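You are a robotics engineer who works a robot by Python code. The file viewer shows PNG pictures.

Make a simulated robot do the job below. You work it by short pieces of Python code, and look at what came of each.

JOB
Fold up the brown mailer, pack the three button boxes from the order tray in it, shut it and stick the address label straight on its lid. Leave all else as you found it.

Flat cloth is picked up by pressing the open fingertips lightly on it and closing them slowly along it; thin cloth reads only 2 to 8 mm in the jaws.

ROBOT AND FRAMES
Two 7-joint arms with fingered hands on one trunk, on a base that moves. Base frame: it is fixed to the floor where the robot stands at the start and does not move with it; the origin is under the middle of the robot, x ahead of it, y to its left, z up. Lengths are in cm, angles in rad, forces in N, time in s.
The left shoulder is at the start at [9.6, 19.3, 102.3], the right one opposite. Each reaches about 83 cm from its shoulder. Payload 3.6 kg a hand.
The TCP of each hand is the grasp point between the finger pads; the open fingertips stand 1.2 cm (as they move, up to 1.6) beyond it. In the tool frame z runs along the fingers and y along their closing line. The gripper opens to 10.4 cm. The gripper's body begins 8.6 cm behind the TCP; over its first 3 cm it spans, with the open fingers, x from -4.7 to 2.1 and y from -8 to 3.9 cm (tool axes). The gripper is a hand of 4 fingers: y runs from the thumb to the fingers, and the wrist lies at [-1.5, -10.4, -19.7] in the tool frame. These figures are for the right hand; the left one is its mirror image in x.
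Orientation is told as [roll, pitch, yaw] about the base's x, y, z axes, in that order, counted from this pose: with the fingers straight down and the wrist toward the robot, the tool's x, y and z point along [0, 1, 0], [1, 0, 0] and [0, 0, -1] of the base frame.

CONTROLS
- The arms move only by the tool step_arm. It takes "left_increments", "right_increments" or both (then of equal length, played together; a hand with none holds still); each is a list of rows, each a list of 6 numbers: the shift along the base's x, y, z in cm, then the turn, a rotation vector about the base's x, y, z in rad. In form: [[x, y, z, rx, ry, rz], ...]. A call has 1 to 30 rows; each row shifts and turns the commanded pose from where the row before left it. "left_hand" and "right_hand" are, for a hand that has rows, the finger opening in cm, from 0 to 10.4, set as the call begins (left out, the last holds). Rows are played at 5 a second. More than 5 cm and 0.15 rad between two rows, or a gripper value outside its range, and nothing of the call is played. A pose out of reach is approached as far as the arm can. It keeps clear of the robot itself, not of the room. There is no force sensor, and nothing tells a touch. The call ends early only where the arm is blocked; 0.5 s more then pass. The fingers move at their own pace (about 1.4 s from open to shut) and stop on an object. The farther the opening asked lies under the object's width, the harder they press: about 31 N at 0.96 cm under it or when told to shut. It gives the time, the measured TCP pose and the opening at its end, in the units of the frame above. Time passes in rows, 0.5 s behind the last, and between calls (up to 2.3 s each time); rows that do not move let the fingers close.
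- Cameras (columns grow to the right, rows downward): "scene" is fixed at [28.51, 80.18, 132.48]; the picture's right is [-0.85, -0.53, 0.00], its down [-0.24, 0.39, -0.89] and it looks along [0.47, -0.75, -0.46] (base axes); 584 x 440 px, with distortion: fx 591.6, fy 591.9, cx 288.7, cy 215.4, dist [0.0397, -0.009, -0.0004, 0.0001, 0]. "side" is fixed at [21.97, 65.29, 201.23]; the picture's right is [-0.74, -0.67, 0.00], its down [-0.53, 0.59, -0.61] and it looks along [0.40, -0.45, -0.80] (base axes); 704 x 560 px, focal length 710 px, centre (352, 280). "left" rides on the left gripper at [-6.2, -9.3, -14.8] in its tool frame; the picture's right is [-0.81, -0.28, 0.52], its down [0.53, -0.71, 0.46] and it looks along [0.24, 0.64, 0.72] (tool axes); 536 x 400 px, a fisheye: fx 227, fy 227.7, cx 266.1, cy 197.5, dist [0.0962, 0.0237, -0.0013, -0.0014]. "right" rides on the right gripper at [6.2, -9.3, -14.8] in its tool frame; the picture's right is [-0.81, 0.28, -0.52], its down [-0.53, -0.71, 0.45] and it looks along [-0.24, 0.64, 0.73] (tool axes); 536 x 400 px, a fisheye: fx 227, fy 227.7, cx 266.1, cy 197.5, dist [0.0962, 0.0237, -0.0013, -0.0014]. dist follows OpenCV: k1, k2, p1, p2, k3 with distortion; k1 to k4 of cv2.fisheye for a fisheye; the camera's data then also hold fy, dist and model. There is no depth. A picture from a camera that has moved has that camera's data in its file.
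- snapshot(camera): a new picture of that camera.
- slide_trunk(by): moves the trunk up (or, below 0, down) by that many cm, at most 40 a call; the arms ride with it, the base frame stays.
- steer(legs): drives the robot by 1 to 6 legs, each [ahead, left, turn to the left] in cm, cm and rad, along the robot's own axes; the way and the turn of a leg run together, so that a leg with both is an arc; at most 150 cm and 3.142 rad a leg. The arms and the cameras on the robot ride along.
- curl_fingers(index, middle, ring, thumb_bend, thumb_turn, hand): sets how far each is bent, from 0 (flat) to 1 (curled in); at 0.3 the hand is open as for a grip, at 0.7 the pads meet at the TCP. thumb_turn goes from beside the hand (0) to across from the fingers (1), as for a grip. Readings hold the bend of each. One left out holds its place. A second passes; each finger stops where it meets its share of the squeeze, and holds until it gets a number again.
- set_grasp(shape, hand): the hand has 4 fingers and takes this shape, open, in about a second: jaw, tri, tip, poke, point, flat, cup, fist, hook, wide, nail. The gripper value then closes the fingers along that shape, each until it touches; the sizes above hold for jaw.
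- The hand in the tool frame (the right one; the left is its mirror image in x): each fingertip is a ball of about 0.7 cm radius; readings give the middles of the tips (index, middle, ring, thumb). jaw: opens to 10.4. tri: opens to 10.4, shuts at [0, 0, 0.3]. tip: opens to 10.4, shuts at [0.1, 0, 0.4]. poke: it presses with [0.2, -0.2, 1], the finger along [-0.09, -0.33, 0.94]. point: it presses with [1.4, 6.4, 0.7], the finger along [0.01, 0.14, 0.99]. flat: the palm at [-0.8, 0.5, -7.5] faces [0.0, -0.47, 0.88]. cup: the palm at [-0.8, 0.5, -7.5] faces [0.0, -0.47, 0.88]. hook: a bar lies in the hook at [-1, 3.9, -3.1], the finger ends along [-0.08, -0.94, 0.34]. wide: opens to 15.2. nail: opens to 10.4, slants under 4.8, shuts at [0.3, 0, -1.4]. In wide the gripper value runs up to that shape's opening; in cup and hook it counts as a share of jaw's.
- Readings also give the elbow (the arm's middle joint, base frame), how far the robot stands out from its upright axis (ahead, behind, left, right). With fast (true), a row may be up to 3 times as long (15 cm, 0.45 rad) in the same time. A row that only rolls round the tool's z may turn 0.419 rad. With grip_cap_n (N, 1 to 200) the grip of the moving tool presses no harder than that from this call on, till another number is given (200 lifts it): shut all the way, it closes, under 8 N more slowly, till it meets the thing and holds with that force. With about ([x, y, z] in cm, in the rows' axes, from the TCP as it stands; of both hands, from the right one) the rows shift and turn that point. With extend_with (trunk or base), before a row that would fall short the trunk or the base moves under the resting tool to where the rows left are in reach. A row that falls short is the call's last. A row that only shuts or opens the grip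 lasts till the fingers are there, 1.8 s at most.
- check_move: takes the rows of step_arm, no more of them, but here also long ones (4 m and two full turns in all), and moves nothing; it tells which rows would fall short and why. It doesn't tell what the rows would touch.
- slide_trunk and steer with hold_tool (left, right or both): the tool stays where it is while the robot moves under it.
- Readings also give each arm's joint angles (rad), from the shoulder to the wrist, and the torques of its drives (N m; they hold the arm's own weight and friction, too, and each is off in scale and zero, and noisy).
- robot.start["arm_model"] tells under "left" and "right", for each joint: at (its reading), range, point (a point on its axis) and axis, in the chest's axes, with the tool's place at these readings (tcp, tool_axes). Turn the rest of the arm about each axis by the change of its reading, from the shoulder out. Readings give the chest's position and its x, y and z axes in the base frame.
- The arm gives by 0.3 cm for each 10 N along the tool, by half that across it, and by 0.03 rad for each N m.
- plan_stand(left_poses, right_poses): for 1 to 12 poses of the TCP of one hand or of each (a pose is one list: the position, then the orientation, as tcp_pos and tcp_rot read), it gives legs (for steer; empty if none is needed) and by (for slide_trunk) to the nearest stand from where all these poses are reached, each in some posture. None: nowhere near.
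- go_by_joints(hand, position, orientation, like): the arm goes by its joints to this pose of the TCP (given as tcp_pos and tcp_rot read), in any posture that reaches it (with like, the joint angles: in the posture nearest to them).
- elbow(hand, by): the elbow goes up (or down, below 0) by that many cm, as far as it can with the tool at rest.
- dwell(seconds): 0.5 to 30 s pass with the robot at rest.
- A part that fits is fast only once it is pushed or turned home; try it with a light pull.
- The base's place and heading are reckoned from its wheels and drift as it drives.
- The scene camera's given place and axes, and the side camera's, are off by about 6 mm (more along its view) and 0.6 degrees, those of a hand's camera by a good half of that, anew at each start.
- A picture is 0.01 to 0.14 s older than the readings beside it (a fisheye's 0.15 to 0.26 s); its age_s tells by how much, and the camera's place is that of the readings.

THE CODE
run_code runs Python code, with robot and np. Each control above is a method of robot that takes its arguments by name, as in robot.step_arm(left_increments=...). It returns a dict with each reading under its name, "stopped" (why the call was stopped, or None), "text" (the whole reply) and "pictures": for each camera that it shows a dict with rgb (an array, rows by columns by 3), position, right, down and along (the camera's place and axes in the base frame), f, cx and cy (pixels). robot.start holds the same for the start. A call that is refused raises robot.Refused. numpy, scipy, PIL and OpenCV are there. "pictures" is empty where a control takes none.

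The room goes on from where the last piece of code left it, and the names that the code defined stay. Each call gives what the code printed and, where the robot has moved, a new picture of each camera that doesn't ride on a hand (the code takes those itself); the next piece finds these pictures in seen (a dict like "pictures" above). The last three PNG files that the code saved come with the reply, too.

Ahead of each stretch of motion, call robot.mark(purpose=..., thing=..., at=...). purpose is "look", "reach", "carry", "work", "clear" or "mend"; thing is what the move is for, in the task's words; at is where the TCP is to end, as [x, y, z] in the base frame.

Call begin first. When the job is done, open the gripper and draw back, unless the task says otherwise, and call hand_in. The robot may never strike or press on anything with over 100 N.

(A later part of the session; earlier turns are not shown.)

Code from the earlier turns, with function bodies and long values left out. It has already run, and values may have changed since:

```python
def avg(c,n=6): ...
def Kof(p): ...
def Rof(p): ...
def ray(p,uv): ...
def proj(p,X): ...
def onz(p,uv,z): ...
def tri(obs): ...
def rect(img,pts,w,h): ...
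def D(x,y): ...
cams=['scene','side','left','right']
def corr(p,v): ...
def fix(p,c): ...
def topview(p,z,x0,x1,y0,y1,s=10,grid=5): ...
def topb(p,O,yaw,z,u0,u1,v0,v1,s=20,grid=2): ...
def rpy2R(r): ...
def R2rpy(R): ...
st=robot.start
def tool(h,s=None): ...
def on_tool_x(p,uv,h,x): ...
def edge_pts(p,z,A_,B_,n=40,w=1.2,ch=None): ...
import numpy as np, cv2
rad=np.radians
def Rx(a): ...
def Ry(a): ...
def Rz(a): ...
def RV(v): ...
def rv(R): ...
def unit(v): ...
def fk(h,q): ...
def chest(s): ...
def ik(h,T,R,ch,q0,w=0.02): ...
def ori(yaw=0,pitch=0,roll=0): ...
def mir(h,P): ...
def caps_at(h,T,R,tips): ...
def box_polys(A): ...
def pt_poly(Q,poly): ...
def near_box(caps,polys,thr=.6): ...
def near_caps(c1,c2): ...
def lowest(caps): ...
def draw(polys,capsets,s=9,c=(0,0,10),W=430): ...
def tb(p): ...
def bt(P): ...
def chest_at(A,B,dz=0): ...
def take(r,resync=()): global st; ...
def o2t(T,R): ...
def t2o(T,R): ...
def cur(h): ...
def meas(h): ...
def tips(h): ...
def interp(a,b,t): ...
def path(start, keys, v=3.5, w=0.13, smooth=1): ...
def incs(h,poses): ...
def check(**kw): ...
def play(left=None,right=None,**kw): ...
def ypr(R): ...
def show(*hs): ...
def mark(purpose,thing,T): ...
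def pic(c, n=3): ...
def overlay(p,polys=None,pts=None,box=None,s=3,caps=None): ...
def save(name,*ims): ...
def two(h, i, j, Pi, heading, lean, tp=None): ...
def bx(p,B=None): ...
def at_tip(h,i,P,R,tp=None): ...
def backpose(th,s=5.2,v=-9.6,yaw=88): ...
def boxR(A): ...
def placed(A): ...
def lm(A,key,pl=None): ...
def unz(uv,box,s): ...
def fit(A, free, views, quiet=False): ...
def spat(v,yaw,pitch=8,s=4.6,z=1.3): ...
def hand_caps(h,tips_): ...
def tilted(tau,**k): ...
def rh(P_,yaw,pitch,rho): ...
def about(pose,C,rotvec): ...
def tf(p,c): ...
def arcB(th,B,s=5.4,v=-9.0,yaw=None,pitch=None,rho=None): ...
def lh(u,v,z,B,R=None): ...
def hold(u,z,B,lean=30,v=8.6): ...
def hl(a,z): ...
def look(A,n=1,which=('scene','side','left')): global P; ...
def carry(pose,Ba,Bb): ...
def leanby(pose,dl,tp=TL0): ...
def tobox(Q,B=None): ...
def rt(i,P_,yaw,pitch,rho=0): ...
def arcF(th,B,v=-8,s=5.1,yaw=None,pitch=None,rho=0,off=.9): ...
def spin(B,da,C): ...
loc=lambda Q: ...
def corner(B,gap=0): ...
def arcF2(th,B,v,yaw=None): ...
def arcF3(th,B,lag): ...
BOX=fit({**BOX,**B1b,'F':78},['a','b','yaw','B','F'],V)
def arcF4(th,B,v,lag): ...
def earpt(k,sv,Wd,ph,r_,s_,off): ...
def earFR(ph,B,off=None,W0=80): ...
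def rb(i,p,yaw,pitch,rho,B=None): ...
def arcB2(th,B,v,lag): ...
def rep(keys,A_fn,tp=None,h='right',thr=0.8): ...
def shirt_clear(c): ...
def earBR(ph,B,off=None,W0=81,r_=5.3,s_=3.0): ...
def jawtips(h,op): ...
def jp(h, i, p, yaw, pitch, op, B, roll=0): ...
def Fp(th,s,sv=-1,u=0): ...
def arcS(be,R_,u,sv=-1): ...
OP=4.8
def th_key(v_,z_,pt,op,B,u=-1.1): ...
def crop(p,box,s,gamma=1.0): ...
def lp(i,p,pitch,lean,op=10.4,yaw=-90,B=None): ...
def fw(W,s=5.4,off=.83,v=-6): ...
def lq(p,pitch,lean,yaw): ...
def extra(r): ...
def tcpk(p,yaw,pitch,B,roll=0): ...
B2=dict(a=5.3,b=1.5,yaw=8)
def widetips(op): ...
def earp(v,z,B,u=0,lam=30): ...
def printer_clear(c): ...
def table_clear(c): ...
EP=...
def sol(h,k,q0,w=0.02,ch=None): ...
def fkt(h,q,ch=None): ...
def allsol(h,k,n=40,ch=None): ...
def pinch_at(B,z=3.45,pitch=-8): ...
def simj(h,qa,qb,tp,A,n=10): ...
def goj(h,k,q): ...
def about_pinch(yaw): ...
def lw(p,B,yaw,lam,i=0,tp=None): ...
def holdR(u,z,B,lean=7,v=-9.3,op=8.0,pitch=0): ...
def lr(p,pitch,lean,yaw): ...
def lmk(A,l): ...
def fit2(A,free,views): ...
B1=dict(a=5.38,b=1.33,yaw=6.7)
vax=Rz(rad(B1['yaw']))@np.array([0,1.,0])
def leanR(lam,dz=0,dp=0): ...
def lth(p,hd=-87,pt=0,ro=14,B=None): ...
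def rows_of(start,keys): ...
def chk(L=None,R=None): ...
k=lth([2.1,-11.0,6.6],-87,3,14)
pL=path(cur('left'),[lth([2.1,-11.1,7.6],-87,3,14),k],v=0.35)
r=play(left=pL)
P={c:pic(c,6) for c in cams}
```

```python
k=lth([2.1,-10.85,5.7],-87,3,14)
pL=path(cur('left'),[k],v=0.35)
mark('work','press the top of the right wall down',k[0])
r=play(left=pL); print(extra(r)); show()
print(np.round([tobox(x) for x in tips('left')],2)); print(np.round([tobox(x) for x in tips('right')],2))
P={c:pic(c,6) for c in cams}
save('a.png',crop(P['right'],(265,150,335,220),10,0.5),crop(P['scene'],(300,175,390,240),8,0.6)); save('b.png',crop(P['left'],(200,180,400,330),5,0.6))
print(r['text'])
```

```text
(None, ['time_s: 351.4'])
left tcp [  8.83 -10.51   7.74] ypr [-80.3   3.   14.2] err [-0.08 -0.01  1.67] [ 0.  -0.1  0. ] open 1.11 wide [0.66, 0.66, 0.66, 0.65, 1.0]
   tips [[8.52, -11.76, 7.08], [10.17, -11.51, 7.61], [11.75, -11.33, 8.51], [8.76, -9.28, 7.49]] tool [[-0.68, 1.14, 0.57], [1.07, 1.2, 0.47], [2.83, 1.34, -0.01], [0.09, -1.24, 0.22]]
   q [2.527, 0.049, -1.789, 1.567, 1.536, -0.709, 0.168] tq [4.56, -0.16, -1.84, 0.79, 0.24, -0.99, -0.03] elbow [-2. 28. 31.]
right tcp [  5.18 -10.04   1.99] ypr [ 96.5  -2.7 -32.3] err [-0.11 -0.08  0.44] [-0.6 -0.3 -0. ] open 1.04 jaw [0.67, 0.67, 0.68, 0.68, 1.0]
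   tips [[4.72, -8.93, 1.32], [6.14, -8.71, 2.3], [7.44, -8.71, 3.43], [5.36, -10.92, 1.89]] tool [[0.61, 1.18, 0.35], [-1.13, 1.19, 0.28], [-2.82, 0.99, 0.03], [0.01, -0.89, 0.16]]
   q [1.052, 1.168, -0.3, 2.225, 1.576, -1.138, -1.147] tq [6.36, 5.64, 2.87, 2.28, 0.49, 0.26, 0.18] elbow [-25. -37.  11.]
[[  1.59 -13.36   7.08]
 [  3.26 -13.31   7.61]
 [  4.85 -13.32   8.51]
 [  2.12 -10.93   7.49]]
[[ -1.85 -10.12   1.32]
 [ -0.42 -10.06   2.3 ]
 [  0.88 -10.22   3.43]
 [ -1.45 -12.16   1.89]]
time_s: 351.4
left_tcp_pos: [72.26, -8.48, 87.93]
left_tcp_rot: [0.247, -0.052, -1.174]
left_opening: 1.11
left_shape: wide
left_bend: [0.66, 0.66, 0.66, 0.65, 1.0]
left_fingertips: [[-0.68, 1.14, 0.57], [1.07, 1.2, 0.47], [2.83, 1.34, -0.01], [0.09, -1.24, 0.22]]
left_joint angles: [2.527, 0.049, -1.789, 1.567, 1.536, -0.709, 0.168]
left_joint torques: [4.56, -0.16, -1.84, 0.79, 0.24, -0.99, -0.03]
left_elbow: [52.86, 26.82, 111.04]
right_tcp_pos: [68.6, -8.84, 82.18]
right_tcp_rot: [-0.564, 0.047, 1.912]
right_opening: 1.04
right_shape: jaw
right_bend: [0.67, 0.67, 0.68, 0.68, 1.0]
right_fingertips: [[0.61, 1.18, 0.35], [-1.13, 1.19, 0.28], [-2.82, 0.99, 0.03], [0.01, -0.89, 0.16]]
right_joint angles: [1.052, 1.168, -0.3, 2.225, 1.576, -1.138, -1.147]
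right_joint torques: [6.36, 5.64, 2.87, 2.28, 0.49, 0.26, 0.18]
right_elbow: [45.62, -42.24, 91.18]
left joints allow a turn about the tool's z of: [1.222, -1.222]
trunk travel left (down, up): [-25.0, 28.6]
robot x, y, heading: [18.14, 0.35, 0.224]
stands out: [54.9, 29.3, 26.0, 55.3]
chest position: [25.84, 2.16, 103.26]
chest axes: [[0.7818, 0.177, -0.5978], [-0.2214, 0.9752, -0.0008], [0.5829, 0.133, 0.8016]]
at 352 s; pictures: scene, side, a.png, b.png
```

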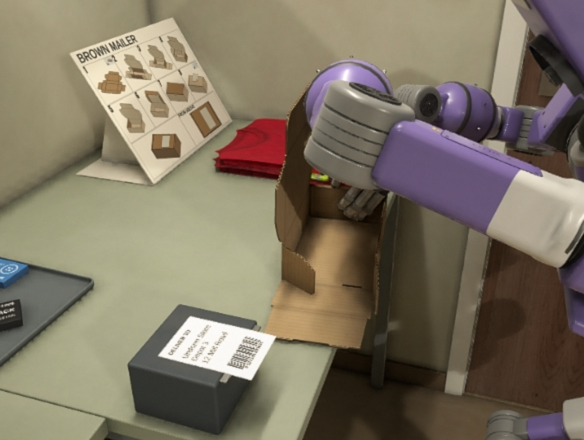

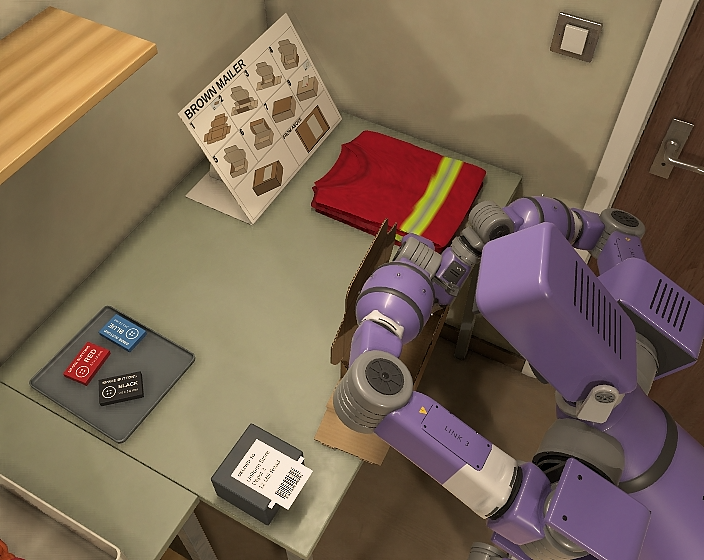

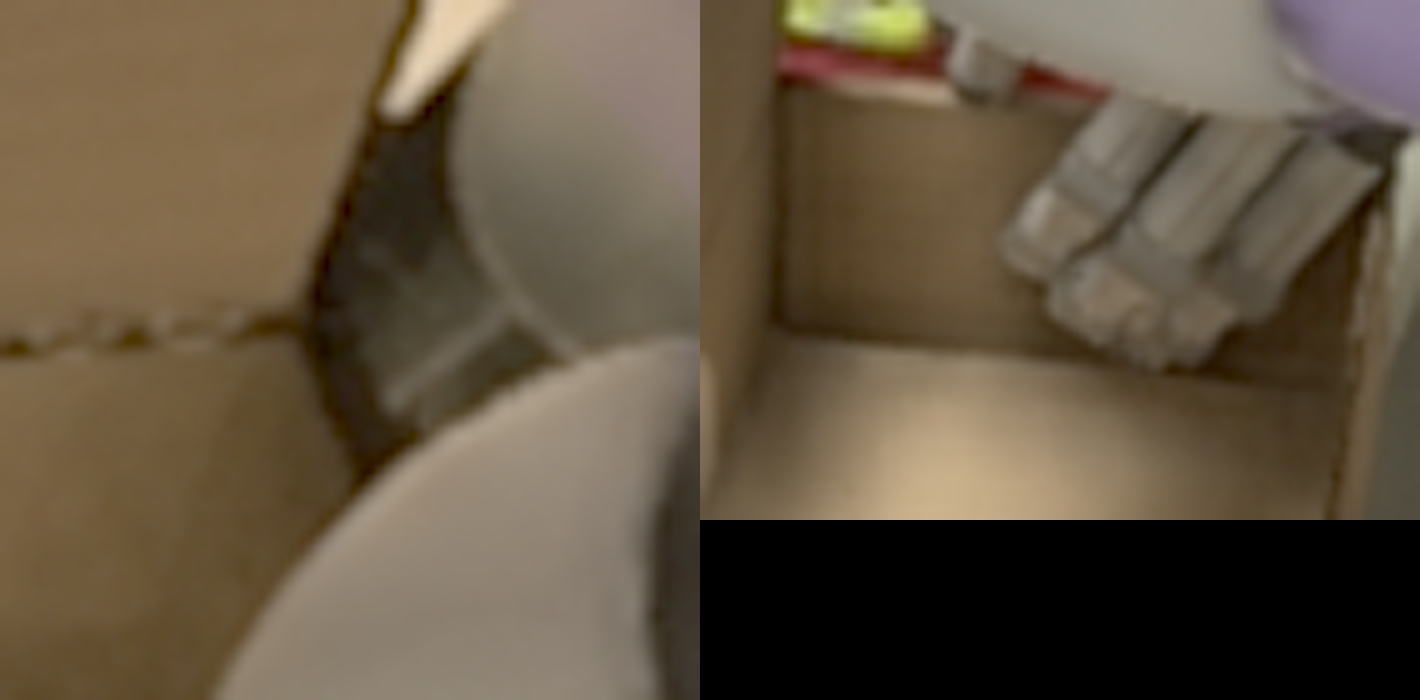

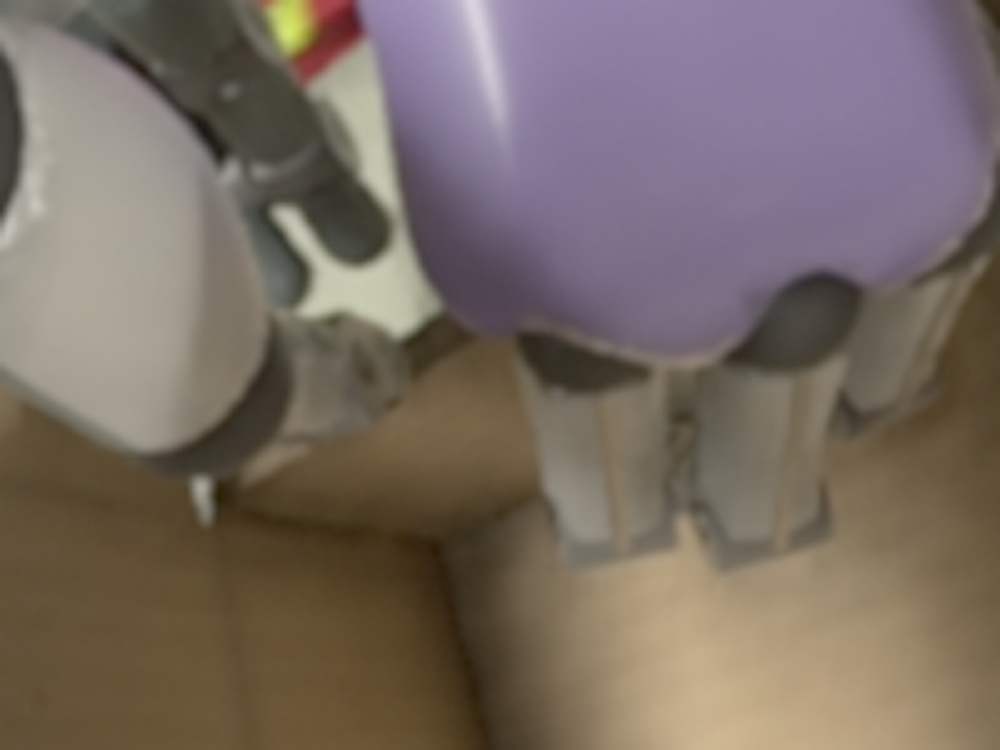

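```python
mark('work','press the right inner wall out against the ears',cur('right')[0])
r=play(right=[cur('right')]*2,grip_cap_n=28); print(extra(r)); show()
print(np.round([tobox(x) for x in tips('left')],2)); print(np.round([tobox(x) for x in tips('right')],2))
P={c:pic(c,6) for c in cams}
save('a.png',crop(P['right'],(265,150,335,220),10,0.5),crop(P['scene'],(300,175,390,240),8,0.6))
```

```text
(None, ['time_s: 352.7'])
left tcp [  8.93 -10.65   7.77] ypr [-80.4   2.9  14.2] err [ 0.02 -0.15  1.7 ] [ 0.2 -0.2 -0.1] open 0.9 wide [0.66, 0.66, 0.66, 0.66, 1.0]
   tips [[8.62, -11.89, 7.11], [10.27, -11.65, 7.64], [11.85, -11.47, 8.54], [8.85, -9.44, 7.45]] tool [[-0.68, 1.14, 0.57], [1.07, 1.2, 0.47], [2.83, 1.34, -0.01], [0.06, -1.22, 0.28]]
   q [2.529, 0.049, -1.787, 1.564, 1.538, -0.712, 0.162] tq [4.14, -0.27, -1.81, 0.8, 0.53, -1.04, 0.0] elbow [-2. 28. 31.]
right tcp [  5.13 -10.03   1.94] ypr [ 96.7  -2.8 -32.1] err [-0.15 -0.07  0.39] [-0.8 -0.1  0.2] open 0.77 jaw [0.68, 0.68, 0.68, 0.69, 1.0]
   tips [[4.77, -9.0, 1.39], [5.95, -8.81, 2.25], [7.44, -8.61, 3.39], [5.3, -10.68, 1.81]] tool [[0.47, 1.09, 0.3], [-1.0, 1.1, 0.2], [-2.88, 1.06, 0.03], [0.01, -0.66, 0.19]]
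   q [1.052, 1.168, -0.3, 2.224, 1.58, -1.14, -1.15] tq [7.34, 6.24, 3.66, 2.37, 0.61, 0.54, 0.11] elbow [-25. -37.  11.]
[[  1.67 -13.51   7.11]
 [  3.34 -13.46   7.64]
 [  4.93 -13.47   8.54]
 [  2.19 -11.1    7.45]]
[[ -1.81 -10.19   1.39]
 [ -0.62 -10.13   2.25]
 [  0.89 -10.12   3.39]
 [ -1.48 -11.92   1.81]]
at 353 s; pictures: scene, side, a.png
```

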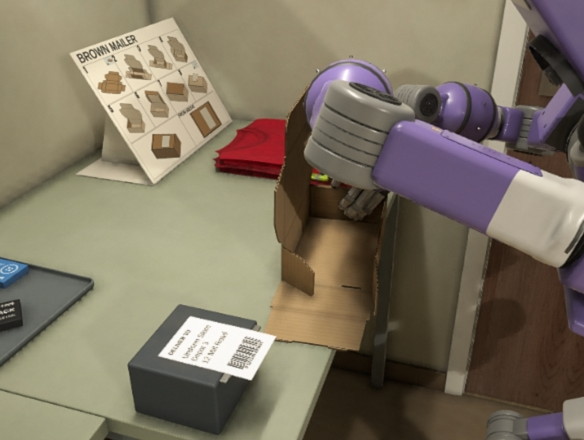

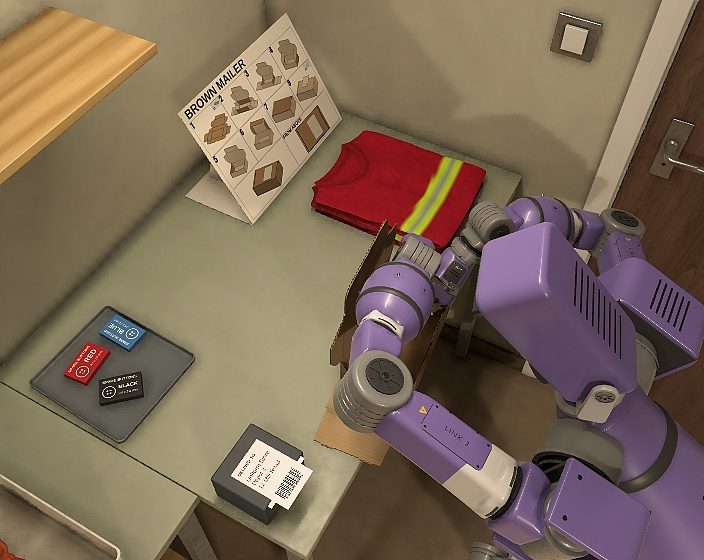

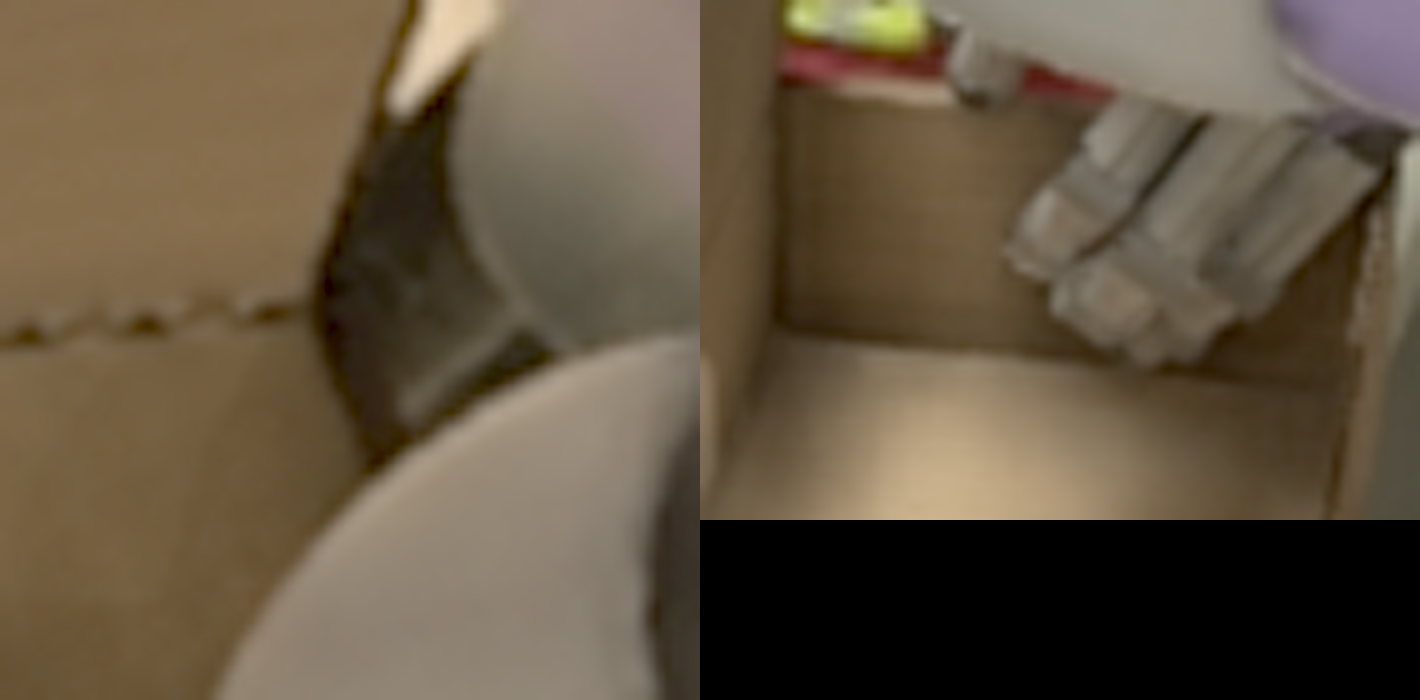

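```python
Tc,Rc=cur('right')
k=lth([2.1,-10.8,8.6],-87,3,14)
mark('clear','right wall of the mailer',k[0])
pR=[(Tc+[0,0,z],Rc) for z in (0.3,0.6,0.8,0.8,0.8,0.8,0.8,0.8)]
pL=[cur('left')]*3+path(cur('left'),[k],v=0.6); pR+= [pR[-1]]*(len(pL)-len(pR)); pR=pR[:len(pL)]
r=play(left=pL,right=pR,right_hand=3.0,grip_cap_n=200); print(extra(r)); show()
print(np.round([tobox(x) for x in tips('left')],2)); print(np.round([tobox(x) for x in tips('right')],2))
P={c:pic(c,6) for c in cams}
save('a.png',crop(P['right'],(265,150,335,220),10,0.5),crop(P['scene'],(300,175,390,240),8,0.6)); save('b.png',crop(P['left'],(200,180,400,330),5,0.6))
```

```text
(None, ['time_s: 355.0'])
left tcp [  9.06 -10.29   8.88] ypr [-80.3   2.8  13.7] err [ 0.15  0.17 -0.09] [0.2 0.3 0. ] open 0.97 wide [0.66, 0.67, 0.66, 0.66, 1.0]
   tips [[8.74, -11.53, 8.22], [10.39, -11.28, 8.74], [11.98, -11.11, 9.63], [8.91, -9.0, 8.5]] tool [[-0.68, 1.14, 0.57], [1.07, 1.2, 0.47], [2.83, 1.34, -0.01], [0.0, -1.31, 0.33]]
   q [2.534, 0.058, -1.768, 1.555, 1.574, -0.733, 0.131] tq [13.63, 2.15, 6.86, -1.49, -0.11, 0.71, -0.01] elbow [-2. 29. 32.]
right tcp [  5.21 -10.     2.64] ypr [ 96.7  -2.6 -32.1] err [-0.08 -0.04  0.29] [-0.5 -0.1  0.1] open 2.9 jaw [0.59, 0.59, 0.59, 0.58, 1.0]
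   tips [[4.69, -8.0, 1.93], [6.13, -7.75, 2.78], [7.33, -7.42, 4.05], [5.6, -12.27, 2.54]] tool [[0.57, 2.08, 0.37], [-1.12, 2.12, 0.43], [-2.84, 2.25, 0.0], [0.01, -2.29, 0.24]]
   q [1.061, 1.168, -0.298, 2.225, 1.585, -1.148, -1.141] tq [7.21, 5.77, 4.57, 1.85, 0.15, 0.77, 0.05] elbow [-25. -37.  12.]
[[  1.83 -13.16   8.22]
 [  3.51 -13.11   8.74]
 [  5.11 -13.12   9.63]
 [  2.3  -10.67   8.5 ]]
[[ -1.78  -9.19   1.93]
 [ -0.31  -9.11   2.78]
 [  0.92  -8.92   4.05]
 [ -1.37 -13.53   2.54]]
at 355 s; pictures: scene, side, a.png, b.png
```

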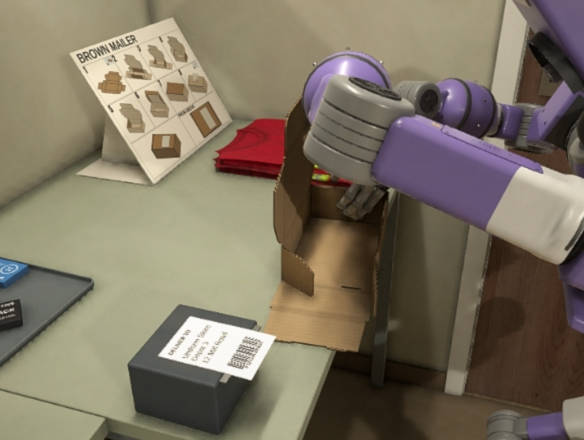

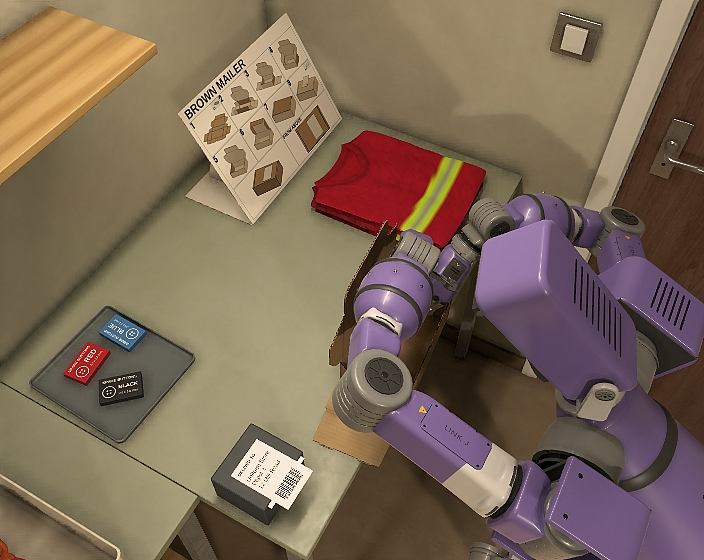

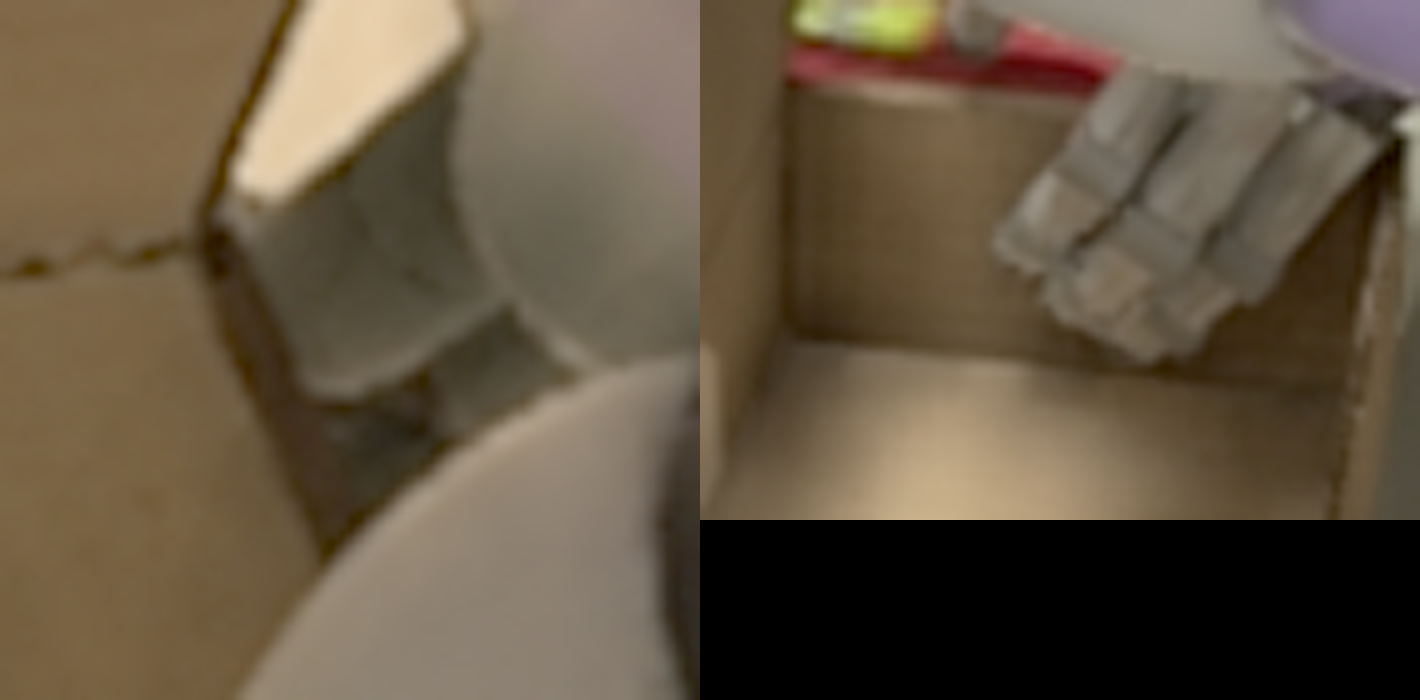

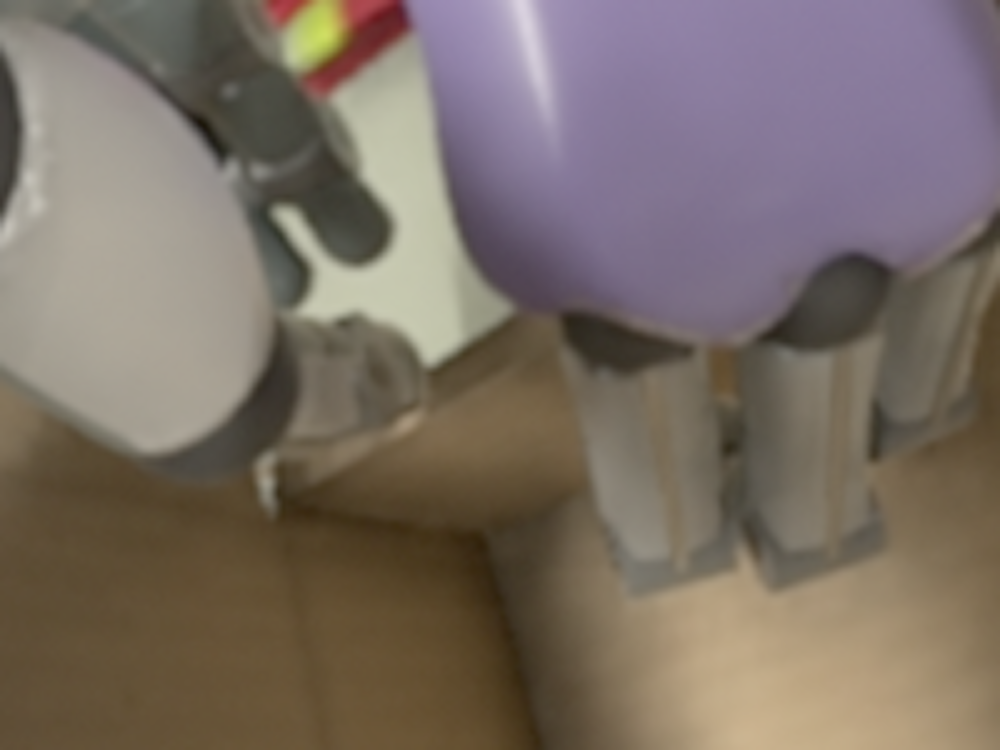

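```python
print('B2',B2,'OP',OP)
def desc(h,K,B,tp):
    for k in K:
        y=np.array(ypr(k[1])); y[0]-=B['yaw']
        print('  tcp',np.round(tobox(k[0],B),1),'ypr',np.round(y),'tips',np.round([tobox(k[0]+k[1]@t,B) for t in tp],1).tolist())
for nm in ['pickL','liftL','rollL']:
    print(nm); desc('left',globals()[nm],B2,jawtips('left',OP))
print('EP',type(EP)); 
try: desc('left',EP,B1,widetips(15.2))
except Exception as e: print(EP)
save('a.png',overlay(P['side'],placed(BOX),None,(300,200,480,480),4),crop(P['side'],(300,200,480,480),4,.8))
save('b.png',overlay(P['scene'],placed(BOX),None,(250,80,410,370),4),crop(P['scene'],(250,80,410,370),4,.8))
```

```text
B2 {'a': 5.3, 'b': 1.5, 'yaw': 8} OP 4.8
pickL
  tcp [-5.1 26.8  3.2] ypr [-78.  42.   0.] tips [[-5.2, 24.2, 5.0], [-3.5, 24.5, 5.0], [-1.9, 25.1, 5.4], [-5.6, 29.0, 0.9]]
  tcp [-6.8 30.  -0.8] ypr [-76.  55.  -0.] tips [[-6.9, 27.8, 1.5], [-5.2, 28.2, 1.5], [-3.6, 28.9, 1.8], [-7.2, 31.6, -3.6]]
  tcp [-6.6 28.9 -5. ] ypr [-76.  58.   0.] tips [[-6.7, 26.8, -2.6], [-5.0, 27.2, -2.6], [-3.4, 27.9, -2.3], [-6.9, 30.3, -7.9]]
  tcp [-6.6 24.9 -5.4] ypr [-76.  58.   0.] tips [[-6.7, 22.8, -3.0], [-5.0, 23.2, -3.0], [-3.4, 23.9, -2.7], [-6.9, 26.3, -8.3]]
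liftL
  tcp [-6.5 24.7 -0.6] ypr [-76.  57.   0.] tips [[-6.6, 22.6, 1.8], [-4.9, 23.0, 1.8], [-3.3, 23.7, 2.1], [-6.8, 26.2, -3.4]]
  tcp [-5.9 23.3  3.3] ypr [-79.  52.  -0.] tips [[-6.1, 21.1, 5.5], [-4.4, 21.4, 5.5], [-2.8, 22.0, 5.8], [-6.2, 25.1, 0.7]]
  tcp [-3.9 21.   6.5] ypr [-85.  46.   0.] tips [[-4.3, 18.6, 8.5], [-2.6, 18.7, 8.4], [-0.9, 19.1, 8.8], [-4.1, 23.1, 4.0]]
  tcp [-1.9 17.5  8.7] ypr [-90.  42.   0.] tips [[-2.5, 15.0, 10.5], [-0.8, 15.0, 10.5], [0.9, 15.2, 10.8], [-1.9, 19.8, 6.4]]
  tcp [-1.1 15.   9.3] ypr [-90.  40.   0.] tips [[-1.7, 12.4, 11.0], [-0.0, 12.3, 11.0], [1.7, 12.5, 11.3], [-1.1, 17.3, 7.0]]
rollL
  tcp [-1.2 10.1  7.3] ypr [-90.  36.  -0.] tips [[-1.8, 7.3, 8.8], [-0.1, 7.3, 8.8], [1.6, 7.5, 9.2], [-1.2, 12.5, 5.2]]
  tcp [-1.2  9.   6. ] ypr [-90.  17.   0.] tips [[-1.8, 5.9, 6.5], [-0.1, 5.9, 6.5], [1.6, 6.0, 6.9], [-1.2, 12.0, 4.8]]
  tcp [-1.2  8.8  5. ] ypr [-90.   3.   0.] tips [[-1.8, 5.7, 4.8], [-0.1, 5.7, 4.8], [1.6, 5.6, 5.2], [-1.2, 12.0, 4.6]]
  tcp [-1.2  8.8  3.6] ypr [-90.  -5.   0.] tips [[-1.8, 5.7, 2.9], [-0.1, 5.7, 2.9], [1.6, 5.6, 3.3], [-1.2, 12.0, 3.6]]
EP <class 'list'>
[((array([ 2.37736488, 22.29562944,  5.5       ]), array([[-0.06958655,  0.99026807,  0.12052744],
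       [ 0.49513403,  0.1391731 , -0.8575973 ],
       [-0.8660254 ,  0.        , -0.5       ]])), 15.2, 0), ((array([ 3.07323038, 17.3442891 ,  3.4       ]), array([[-0.06958655,  0.99026807,  0.12052744],
       [ 0.49513403,  0.1391731 , -0.8575973 ],
       [-0.8660254 ,  0.        , -0.5       ]])), 15.2, 0), ((array([ 3.14281694, 16.84915507,  3.5       ]), array([[-0.06958655,  0.99026807,  0.12052744],
       [ 0.49513403,  0.1391731 , -0.8575973 ],
       [-0.8660254 ,  0.        , -0.5       ]])), 5.2, 58), ((array([ 3.65775741, 13.18516321,  3.7       ]), array([[-0.06958655,  0.99026807,  0.12052744],
       [ 0.49513403,  0.1391731 , -0.8575973 ],
       [-0.8660254 ,  0.        , -0.5       ]])), 5.2, 92), ((array([4.28403636, 8.7289569 , 3.7       ]), array([[-0.06958655,  0.99026807,  0.12052744],
       [ 0.49513403,  0.1391731 , -0.8575973 ],
       [-0.8660254 ,  0.        , -0.5       ]])), 5.2, 143)]
at 355 s; pictures: a.png, b.png
```

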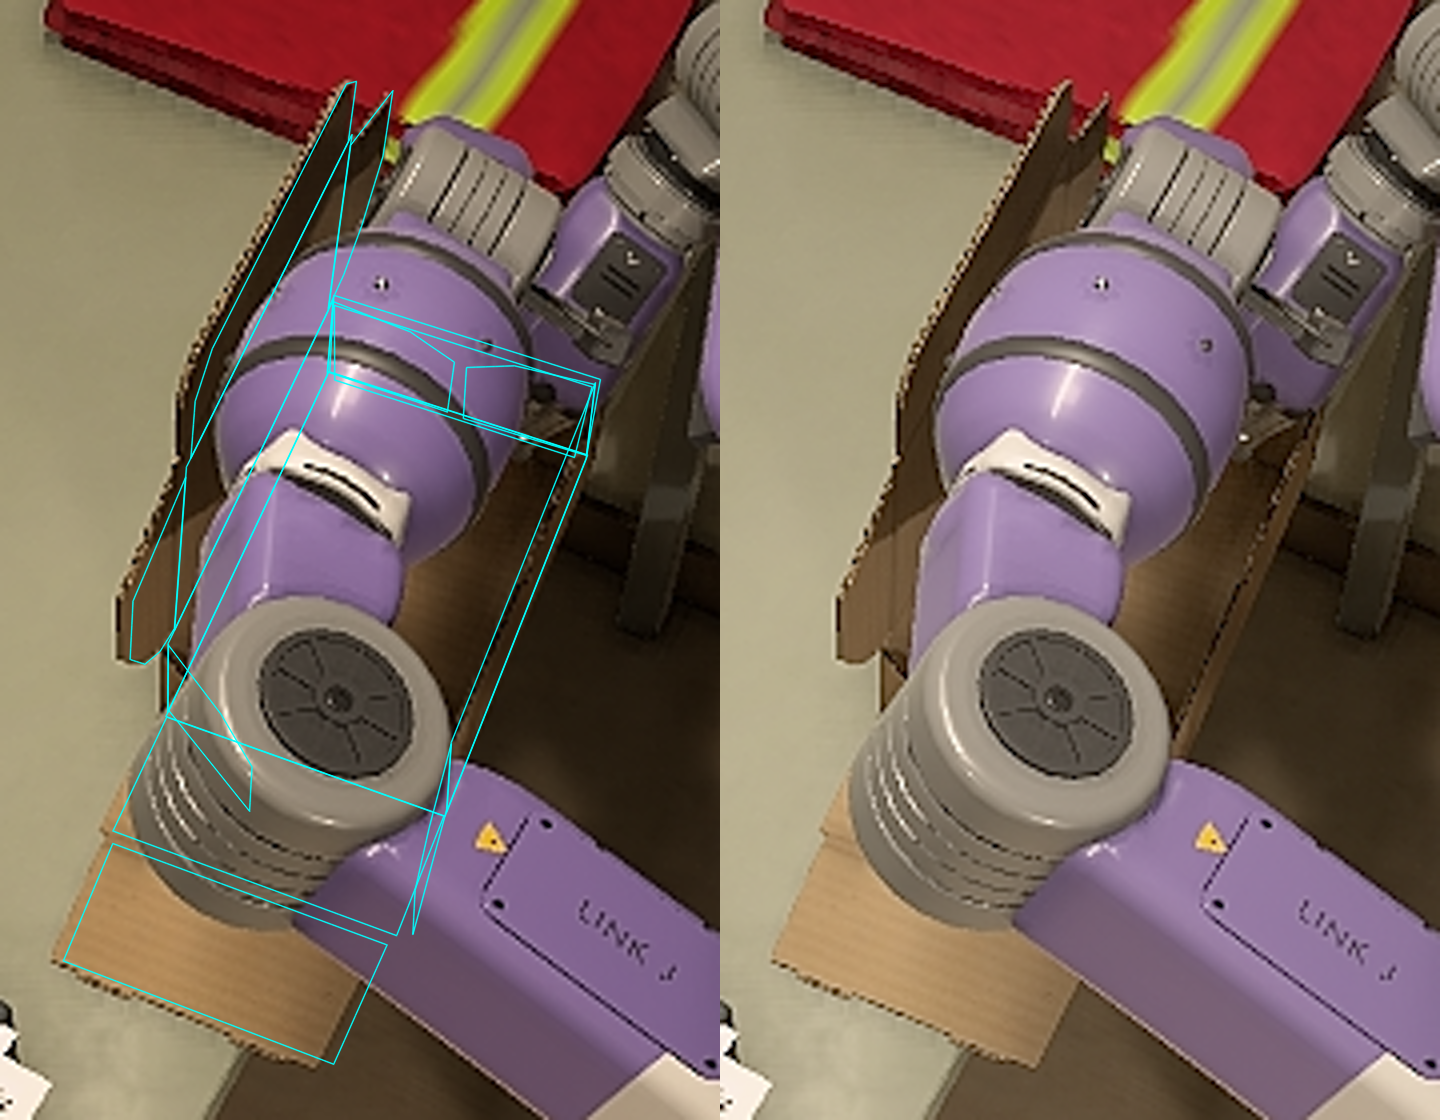

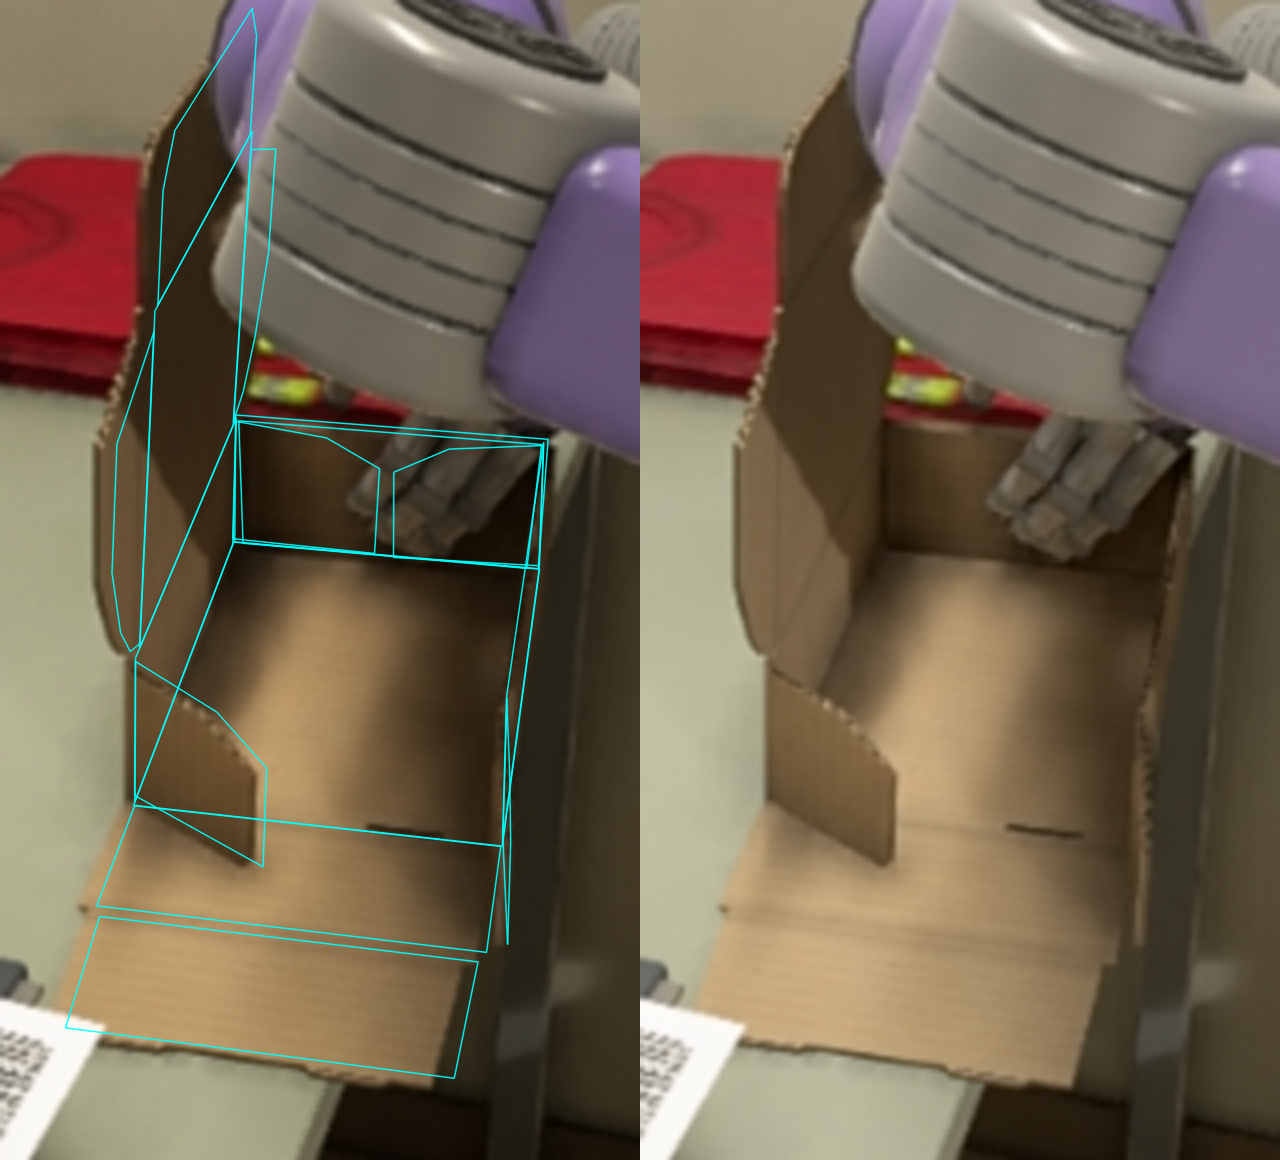

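```python
A=fit2(BOX,['a','b','yaw','F','B','eBL','eFL'],[(P['side'],(300,200),4,[(('iL',2),(52,962)),(('iL',1),(317,1066)),(('oL',2),(102,832))]),
  (P['scene'],(250,80),4,[(('iL',1),(432,1087)),(('oL',2),(80,908)),('sLF',(405,831)),(('eBL',4),(252,866)),(('eBL',3),(256,772)),(('eBL',1),(128,662)),(('eFL',4),(500,944)),(('eFL',1),(503,695))])])
BOX.update(A); B1={k:BOX[k] for k in ('a','b','yaw')}; pl=placed(BOX)
qL=np.array(st['left_joint angles']); qR=np.array(st['right_joint angles'])
for lam in [30,42,55]:
  for yw in [0,-12]:
    q=qL.copy(); out=[]
    for v_,z_ in [(19,5),(16.5,3.2),(11.5,3.2),(7,3.2)]:
        k=tcpk([0,v_,z_],yw,0,B1,-(90-lam))
        # continuation
        if not out:
            T0,R0=cur('left')
            for s in np.linspace(0,1,8): q=sol('left',(T0+(k[0]-T0)*s+[0,0,6*np.sin(np.pi*s)],RV(rv(k[1]@R0.T)*s)@R0),q)[0]
        q=sol('left',k,q)[0]; T,R,pts=fkt('left',q)
        out.append(1); print(lam,yw,v_,np.round(q,2),round(np.linalg.norm(T-k[0]),1),round(np.linalg.norm(rv(R@k[1].T)),2),'elbow',np.round(pts[3]),'wr',np.round(pts[5]),'sh',np.round(pts[1]))
```

```text
{'a': 5.61, 'b': 1.62, 'yaw': 6.03, 'F': 89.72, 'B': 91.76, 'eBL': 58.81, 'eFL': -7.69} res [0.13 0.08 0.08 0.2  0.1  0.1  0.12 0.06 0.08 0.19 0.27]
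30 0 19 [ 1.81  1.43 -1.53  2.44  0.43 -0.36  2.16] 0.0 0.0 elbow [-25.  60.  20.] wr [-9. 37. 14.] sh [-32.  30.  22.]
30 0 16.5 [ 1.72  1.33 -1.48  2.43  0.26 -0.44  2.28] 0.0 0.0 elbow [-23.  59.  18.] wr [-8. 35. 12.] sh [-32.  30.  22.]
30 0 11.5 [ 1.71  1.14 -1.47  2.43  0.22 -0.63  2.32] 0.0 0.0 elbow [-18.  57.  15.] wr [-8. 30. 12.] sh [-32.  30.  22.]
30 0 7 [ 1.71  0.96 -1.46  2.4   0.2  -0.78  2.34] 0.0 0.0 elbow [-14.  53.  13.] wr [-7. 25. 12.] sh [-32.  30.  22.]
30 -12 19 [ 2.19  1.4  -1.89  2.29  1.55 -0.17  1.02] 0.0 0.0 elbow [-24.  60.  21.] wr [-5. 39. 14.] sh [-32.  30.  22.]
30 -12 16.5 [ 1.9   1.32 -1.63  2.28  1.05 -0.2   1.47] 0.0 0.0 elbow [-22.  59.  19.] wr [-5. 37. 12.] sh [-32.  30.  22.]
30 -12 11.5 [ 1.71  1.15 -1.41  2.29  0.73 -0.37  1.77] 0.0 0.0 elbow [-18.  57.  15.] wr [-4. 32. 12.] sh [-32.  30.  22.]
30 -12 7 [ 1.66  0.99 -1.34  2.28  0.61 -0.51  1.88] 0.0 0.0 elbow [-15.  54.  13.] wr [-4. 27. 12.] sh [-32.  30.  22.]
42 0 19 [ 2.24  1.37 -1.83  2.48  0.66 -0.59  1.97] 0.0 0.0 elbow [-23.  59.  22.] wr [-8. 35. 17.] sh [-32.  30.  22.]
42 0 16.5 [ 2.14  1.26 -1.8   2.48  0.48 -0.66  2.12] 0.0 0.0 elbow [-20.  58.  21.] wr [-8. 33. 15.] sh [-32.  30.  22.]
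42 0 11.5 [ 2.1   1.06 -1.75  2.46  0.41 -0.82  2.26] 0.0 0.0 elbow [-15.  55.  20.] wr [-8. 28. 15.] sh [-32.  30.  22.]
42 0 7 [ 2.08  0.88 -1.72  2.42  0.38 -0.95  2.33] 0.0 0.0 elbow [-10.  52.  19.] wr [-7. 23. 15.] sh [-32.  30.  22.]
42 -12 19 [ 2.28  1.36 -1.86  2.35  1.19 -0.42  1.36] 0.0 0.0 elbow [-23.  59.  22.] wr [-5. 37. 17.] sh [-32.  30.  22.]
42 -12 16.5 [ 2.16  1.27 -1.79  2.35  0.93 -0.43  1.6 ] 0.0 0.0 elbow [-20.  58.  21.] wr [-5. 35. 15.] sh [-32.  30.  22.]
42 -12 11.5 [ 2.07  1.1  -1.69  2.34  0.72 -0.56  1.84] 0.0 0.0 elbow [-16.  56.  20.] wr [-4. 30. 15.] sh [-32.  30.  22.]
42 -12 7 [ 2.02  0.94 -1.63  2.32  0.63 -0.68  1.96] 0.0 0.0 elbow [-12.  53.  18.] wr [-4. 25. 15.] sh [-32.  30.  22.]
55 0 19 [ 2.94  1.1  -2.47  2.48  0.72 -0.66  2.11] 0.4 0.02 elbow [-19.  56.  31.] wr [-7. 32. 20.] sh [-32.  30.  22.]
55 0 16.5 [ 2.91  0.91 -2.54  2.48  0.46 -0.68  2.46] 0.2 0.01 elbow [-15.  53.  34.] wr [-7. 29. 19.] sh [-32.  30.  22.]
55 0 11.5 [ 2.8   0.72 -2.38  2.46  0.46 -0.81  2.6 ] 0.0 0.0 elbow [-10.  49.  34.] wr [-7. 24. 18.] sh [-32.  30.  22.]
55 0 7 [ 2.74  0.56 -2.28  2.4   0.51 -0.88  2.68] 0.0 0.0 elbow [-7. 44. 35.] wr [-7. 20. 18.] sh [-32.  30.  22.]
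55 -12 19 [ 2.4   1.28 -1.87  2.4   1.08 -0.68  1.46] 0.0 0.0 elbow [-21.  59.  24.] wr [-5. 34. 20.] sh [-32.  30.  22.]
55 -12 16.5 [ 2.32  1.18 -1.85  2.4   0.91 -0.7   1.62] 0.0 0.0 elbow [-18.  57.  23.] wr [-5. 32. 18.] sh [-32.  30.  22.]
55 -12 11.5 [ 2.27  1.   -1.79  2.37  0.8  -0.8   1.81] 0.0 0.0 elbow [-13.  54.  23.] wr [-5. 27. 18.] sh [-32.  30.  22.]
55 -12 7 [ 2.24  0.83 -1.75  2.33  0.75 -0.89  1.93] 0.0 0.0 elbow [-9. 50. 23.] wr [-4. 22. 18.] sh [-32.  30.  22.]
at 355 s; pictures: none, as the robot has not moved
```

```python
def ep(u,v,z,lam=38,yw=-3): return tcpk([u,v,z],yw,0,B1,-(90-lam))
def resample(p,n):
    # stretch a list of poses to n rows
    idx=np.linspace(0,len(p)-1,n); out=[]
    for t in idx:
        i=min(int(t),len(p)-2); s=t-i; out.append((p[i][0]*(1-s)+p[i+1][0]*s,RV(rv(p[i+1][1]@p[i][1].T)*s)@p[i][1]))
    return out
def padto(p,n,start=None,delay=0):
    p=[start]*delay+list(p); return p+[p[-1]]*(n-len(p))
kA=[tcpk([1.5,-7,10.3],-86,4,B1,13),tcpk([-0.8,1,11.5],-72,6,B1,3),tcpk([-2.5,10,12],-45,6,B1,-17),tcpk([-3.6,17,10.5],-20,3,B1,-38),ep(-3.4,19,6.5),ep(-3,16.2,3.3)]
pA=path(cur('left'),kA,v=3.2,w=0.13); print(len(pA))
HR=lambda z,op=7.0:holdR(-1.0,z,B1,7,-8.4,op)
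Tc,Rc=cur('right')
kR=[(Tc+[-0.8,0,3.5],RV(vax*rad(6))@Rc),tcpk([-2.0,-10.8,9.6],90,0,B1,-16),tcpk([-1.2,-5.5,9.4],90,0,B1,-9),HR(5.0),HR(1.4),HR(-0.4)]
pR=path(cur('right'),[(k[0],k[1],v) for k,v in zip(kR,[2.5,2.5,2.5,2.5,1.8,0.9])],v=2.5); print(len(pR))
n=max(len(pA),len(pR)+3); pR=padto(pR,n,cur('right'),3); pA=padto(pA,n)
n1=12
for i,(a_,b_) in enumerate(zip(pA,pR)):
    opl=1 if i<n1 else min(12,1+(i-n1+1)*1.9); opr=min(7,3+1.4*(i+1))
    c1=caps_at('left',a_[0],a_[1],widetips(opl)); c2=caps_at('right',b_[0],b_[1],jawtips('right',opr))
    print(i,np.round(tobox(a_[0]),1),np.round(tobox(b_[0]),1),near_caps(c1,c2),near_box(c1,pl,1.0),near_box(c2,pl,0.7),printer_clear(c1))
print(chk(pA,pR))
```

```text
22
15
0 [  1.9 -11.7   9.1] [ -1.5 -11.5   2.4] (2.1, 'thumb1', 'palm') {} {} (32.6, 'wrist')
1 [ 1.8 -9.7  9.6] [ -1.5 -11.5   2.4] (2.3, 'thumb2', 'palm') {} {} (31.1, 'wrist')
2 [ 1.4 -7.  10.2] [ -1.5 -11.5   2.4] (1.8, 'index2', 'palm') {} {('index2', 'base'): 0.7} (29.3, 'wrist')
3 [ 0.7 -4.3 10.7] [ -1.6 -11.5   2.8] (1.5, 'index2', 'ring1') {} {} (27.6, 'wrist')
4 [-0.  -1.7 11.1] [ -1.9 -11.4   4.1] (2.0, 'index2', 'ring1') {} {} (26.0, 'wrist')
5 [-0.7  0.8 11.4] [ -2.2 -11.3   5.9] (3.5, 'index2', 'ring1') {} {} (24.6, 'wrist')
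6 [-1.1  2.8 11.6] [ -2.2 -11.1   7.7] (4.7, 'index1', 'ring1') {} {} (23.3, 'wrist')
7 [-1.5  4.6 11.7] [ -2.  -10.4   9.1] (5.5, 'index1', 'middle1') {} {} (22.2, 'wrist')
8 [-1.8  6.4 11.8] [-1.7 -9.   9.5] (6.0, 'index2', 'middle1') {} {} (20.9, 'flange')
9 [-2.2  8.2 11.9] [-1.5 -7.3  9.5] (6.2, 'index2', 'middle1') {} {} (19.7, 'flange')
10 [-2.5  9.9 11.9] [-1.2 -5.8  8.9] (6.7, 'index2', 'middle1') {} {} (18.4, 'heel')
11 [-2.7 11.4 11.7] [-1.  -4.8  7.4] (7.6, 'index2', 'middle1') {} {} (17.0, 'flange')
12 [-2.9 12.8 11.4] [-0.8 -4.3  5.4] (8.3, 'index2', 'middle1') {} {} (15.4, 'palm')
13 [-3.2 14.2 11.1] [-0.7 -4.1  3.5] (9.5, 'index2', 'middle1') {} {} (13.6, 'palm')
14 [-3.4 15.6 10.8] [-0.7 -4.1  2. ] (11.2, 'index2', 'middle1') {} {('thumb2', 'base'): 0.7} (11.8, 'palm')
15 [-3.5 16.8 10.2] [-0.7 -4.1  0.8] (12.6, 'index2', 'middle1') {} {('index2', 'base'): -0.4, ('middle2', 'base'): -0.2, ('ring2', 'base'): 0.4, ('thumb2', 'base'): -0.5} (9.9, 'palm')
16 [-3.5 17.7  9.2] [-0.7 -4.1  0.2] (13.5, 'index2', 'middle1') {} {('index2', 'base'): -0.7, ('middle2', 'base'): -0.6, ('ring2', 'base'): -0.3, ('thumb2', 'base'): -0.7} (8.1, 'palm')
17 [-3.5 18.3  7.8] [-0.7 -4.1 -0.1] (14.8, 'index2', 'middle1') {} {('index2', 'base'): -0.6, ('middle2', 'base'): -0.7, ('ring2', 'base'): -0.5, ('thumb2', 'base'): -0.7} (6.2, 'palm')
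18 [-3.4 18.5  6.4] [-0.7 -4.1 -0.1] (15.1, 'index2', 'middle1') {} {('index2', 'base'): -0.6, ('middle2', 'base'): -0.7, ('ring2', 'base'): -0.5, ('thumb2', 'base'): -0.7} (5.1, 'palm')
19 [-3.2 17.6  4.9] [-0.7 -4.1 -0.1] (14.2, 'index2', 'middle1') {} {('index2', 'base'): -0.6, ('middle2', 'base'): -0.7, ('ring2', 'base'): -0.5, ('thumb2', 'base'): -0.7} (5.4, 'palm')
20 [-3.  16.6  3.7] [-0.7 -4.1 -0.1] (13.1, 'index2', 'middle1') {('ring2', 'iL'): 0.9, ('thumb2', 'eFL'): 0.4} {('index2', 'base'): -0.6, ('middle2', 'base'): -0.7, ('ring2', 'base'): -0.5, ('thumb2', 'base'): -0.7} (6.3, 'palm')
21 [-3.  16.2  3.3] [-0.7 -4.1 -0.1] (12.7, 'index2', 'middle1') {('ring2', 'oL'): 0.5, ('ring2', 'iL'): 0.6, ('thumb2', 'eFL'): 0.1} {('index2', 'base'): -0.6, ('middle2', 'base'): -0.7, ('ring2', 'base'): -0.5, ('thumb2', 'base'): -0.7} (6.6, 'palm')
['left hand would fall short: row 18, 19 (row 18: joint 4 at its end (1 is at the shoulder); short by 0.7 cm and 0.07 rad; the last pose is in reach wit']
at 355 s; pictures: scene, side
```

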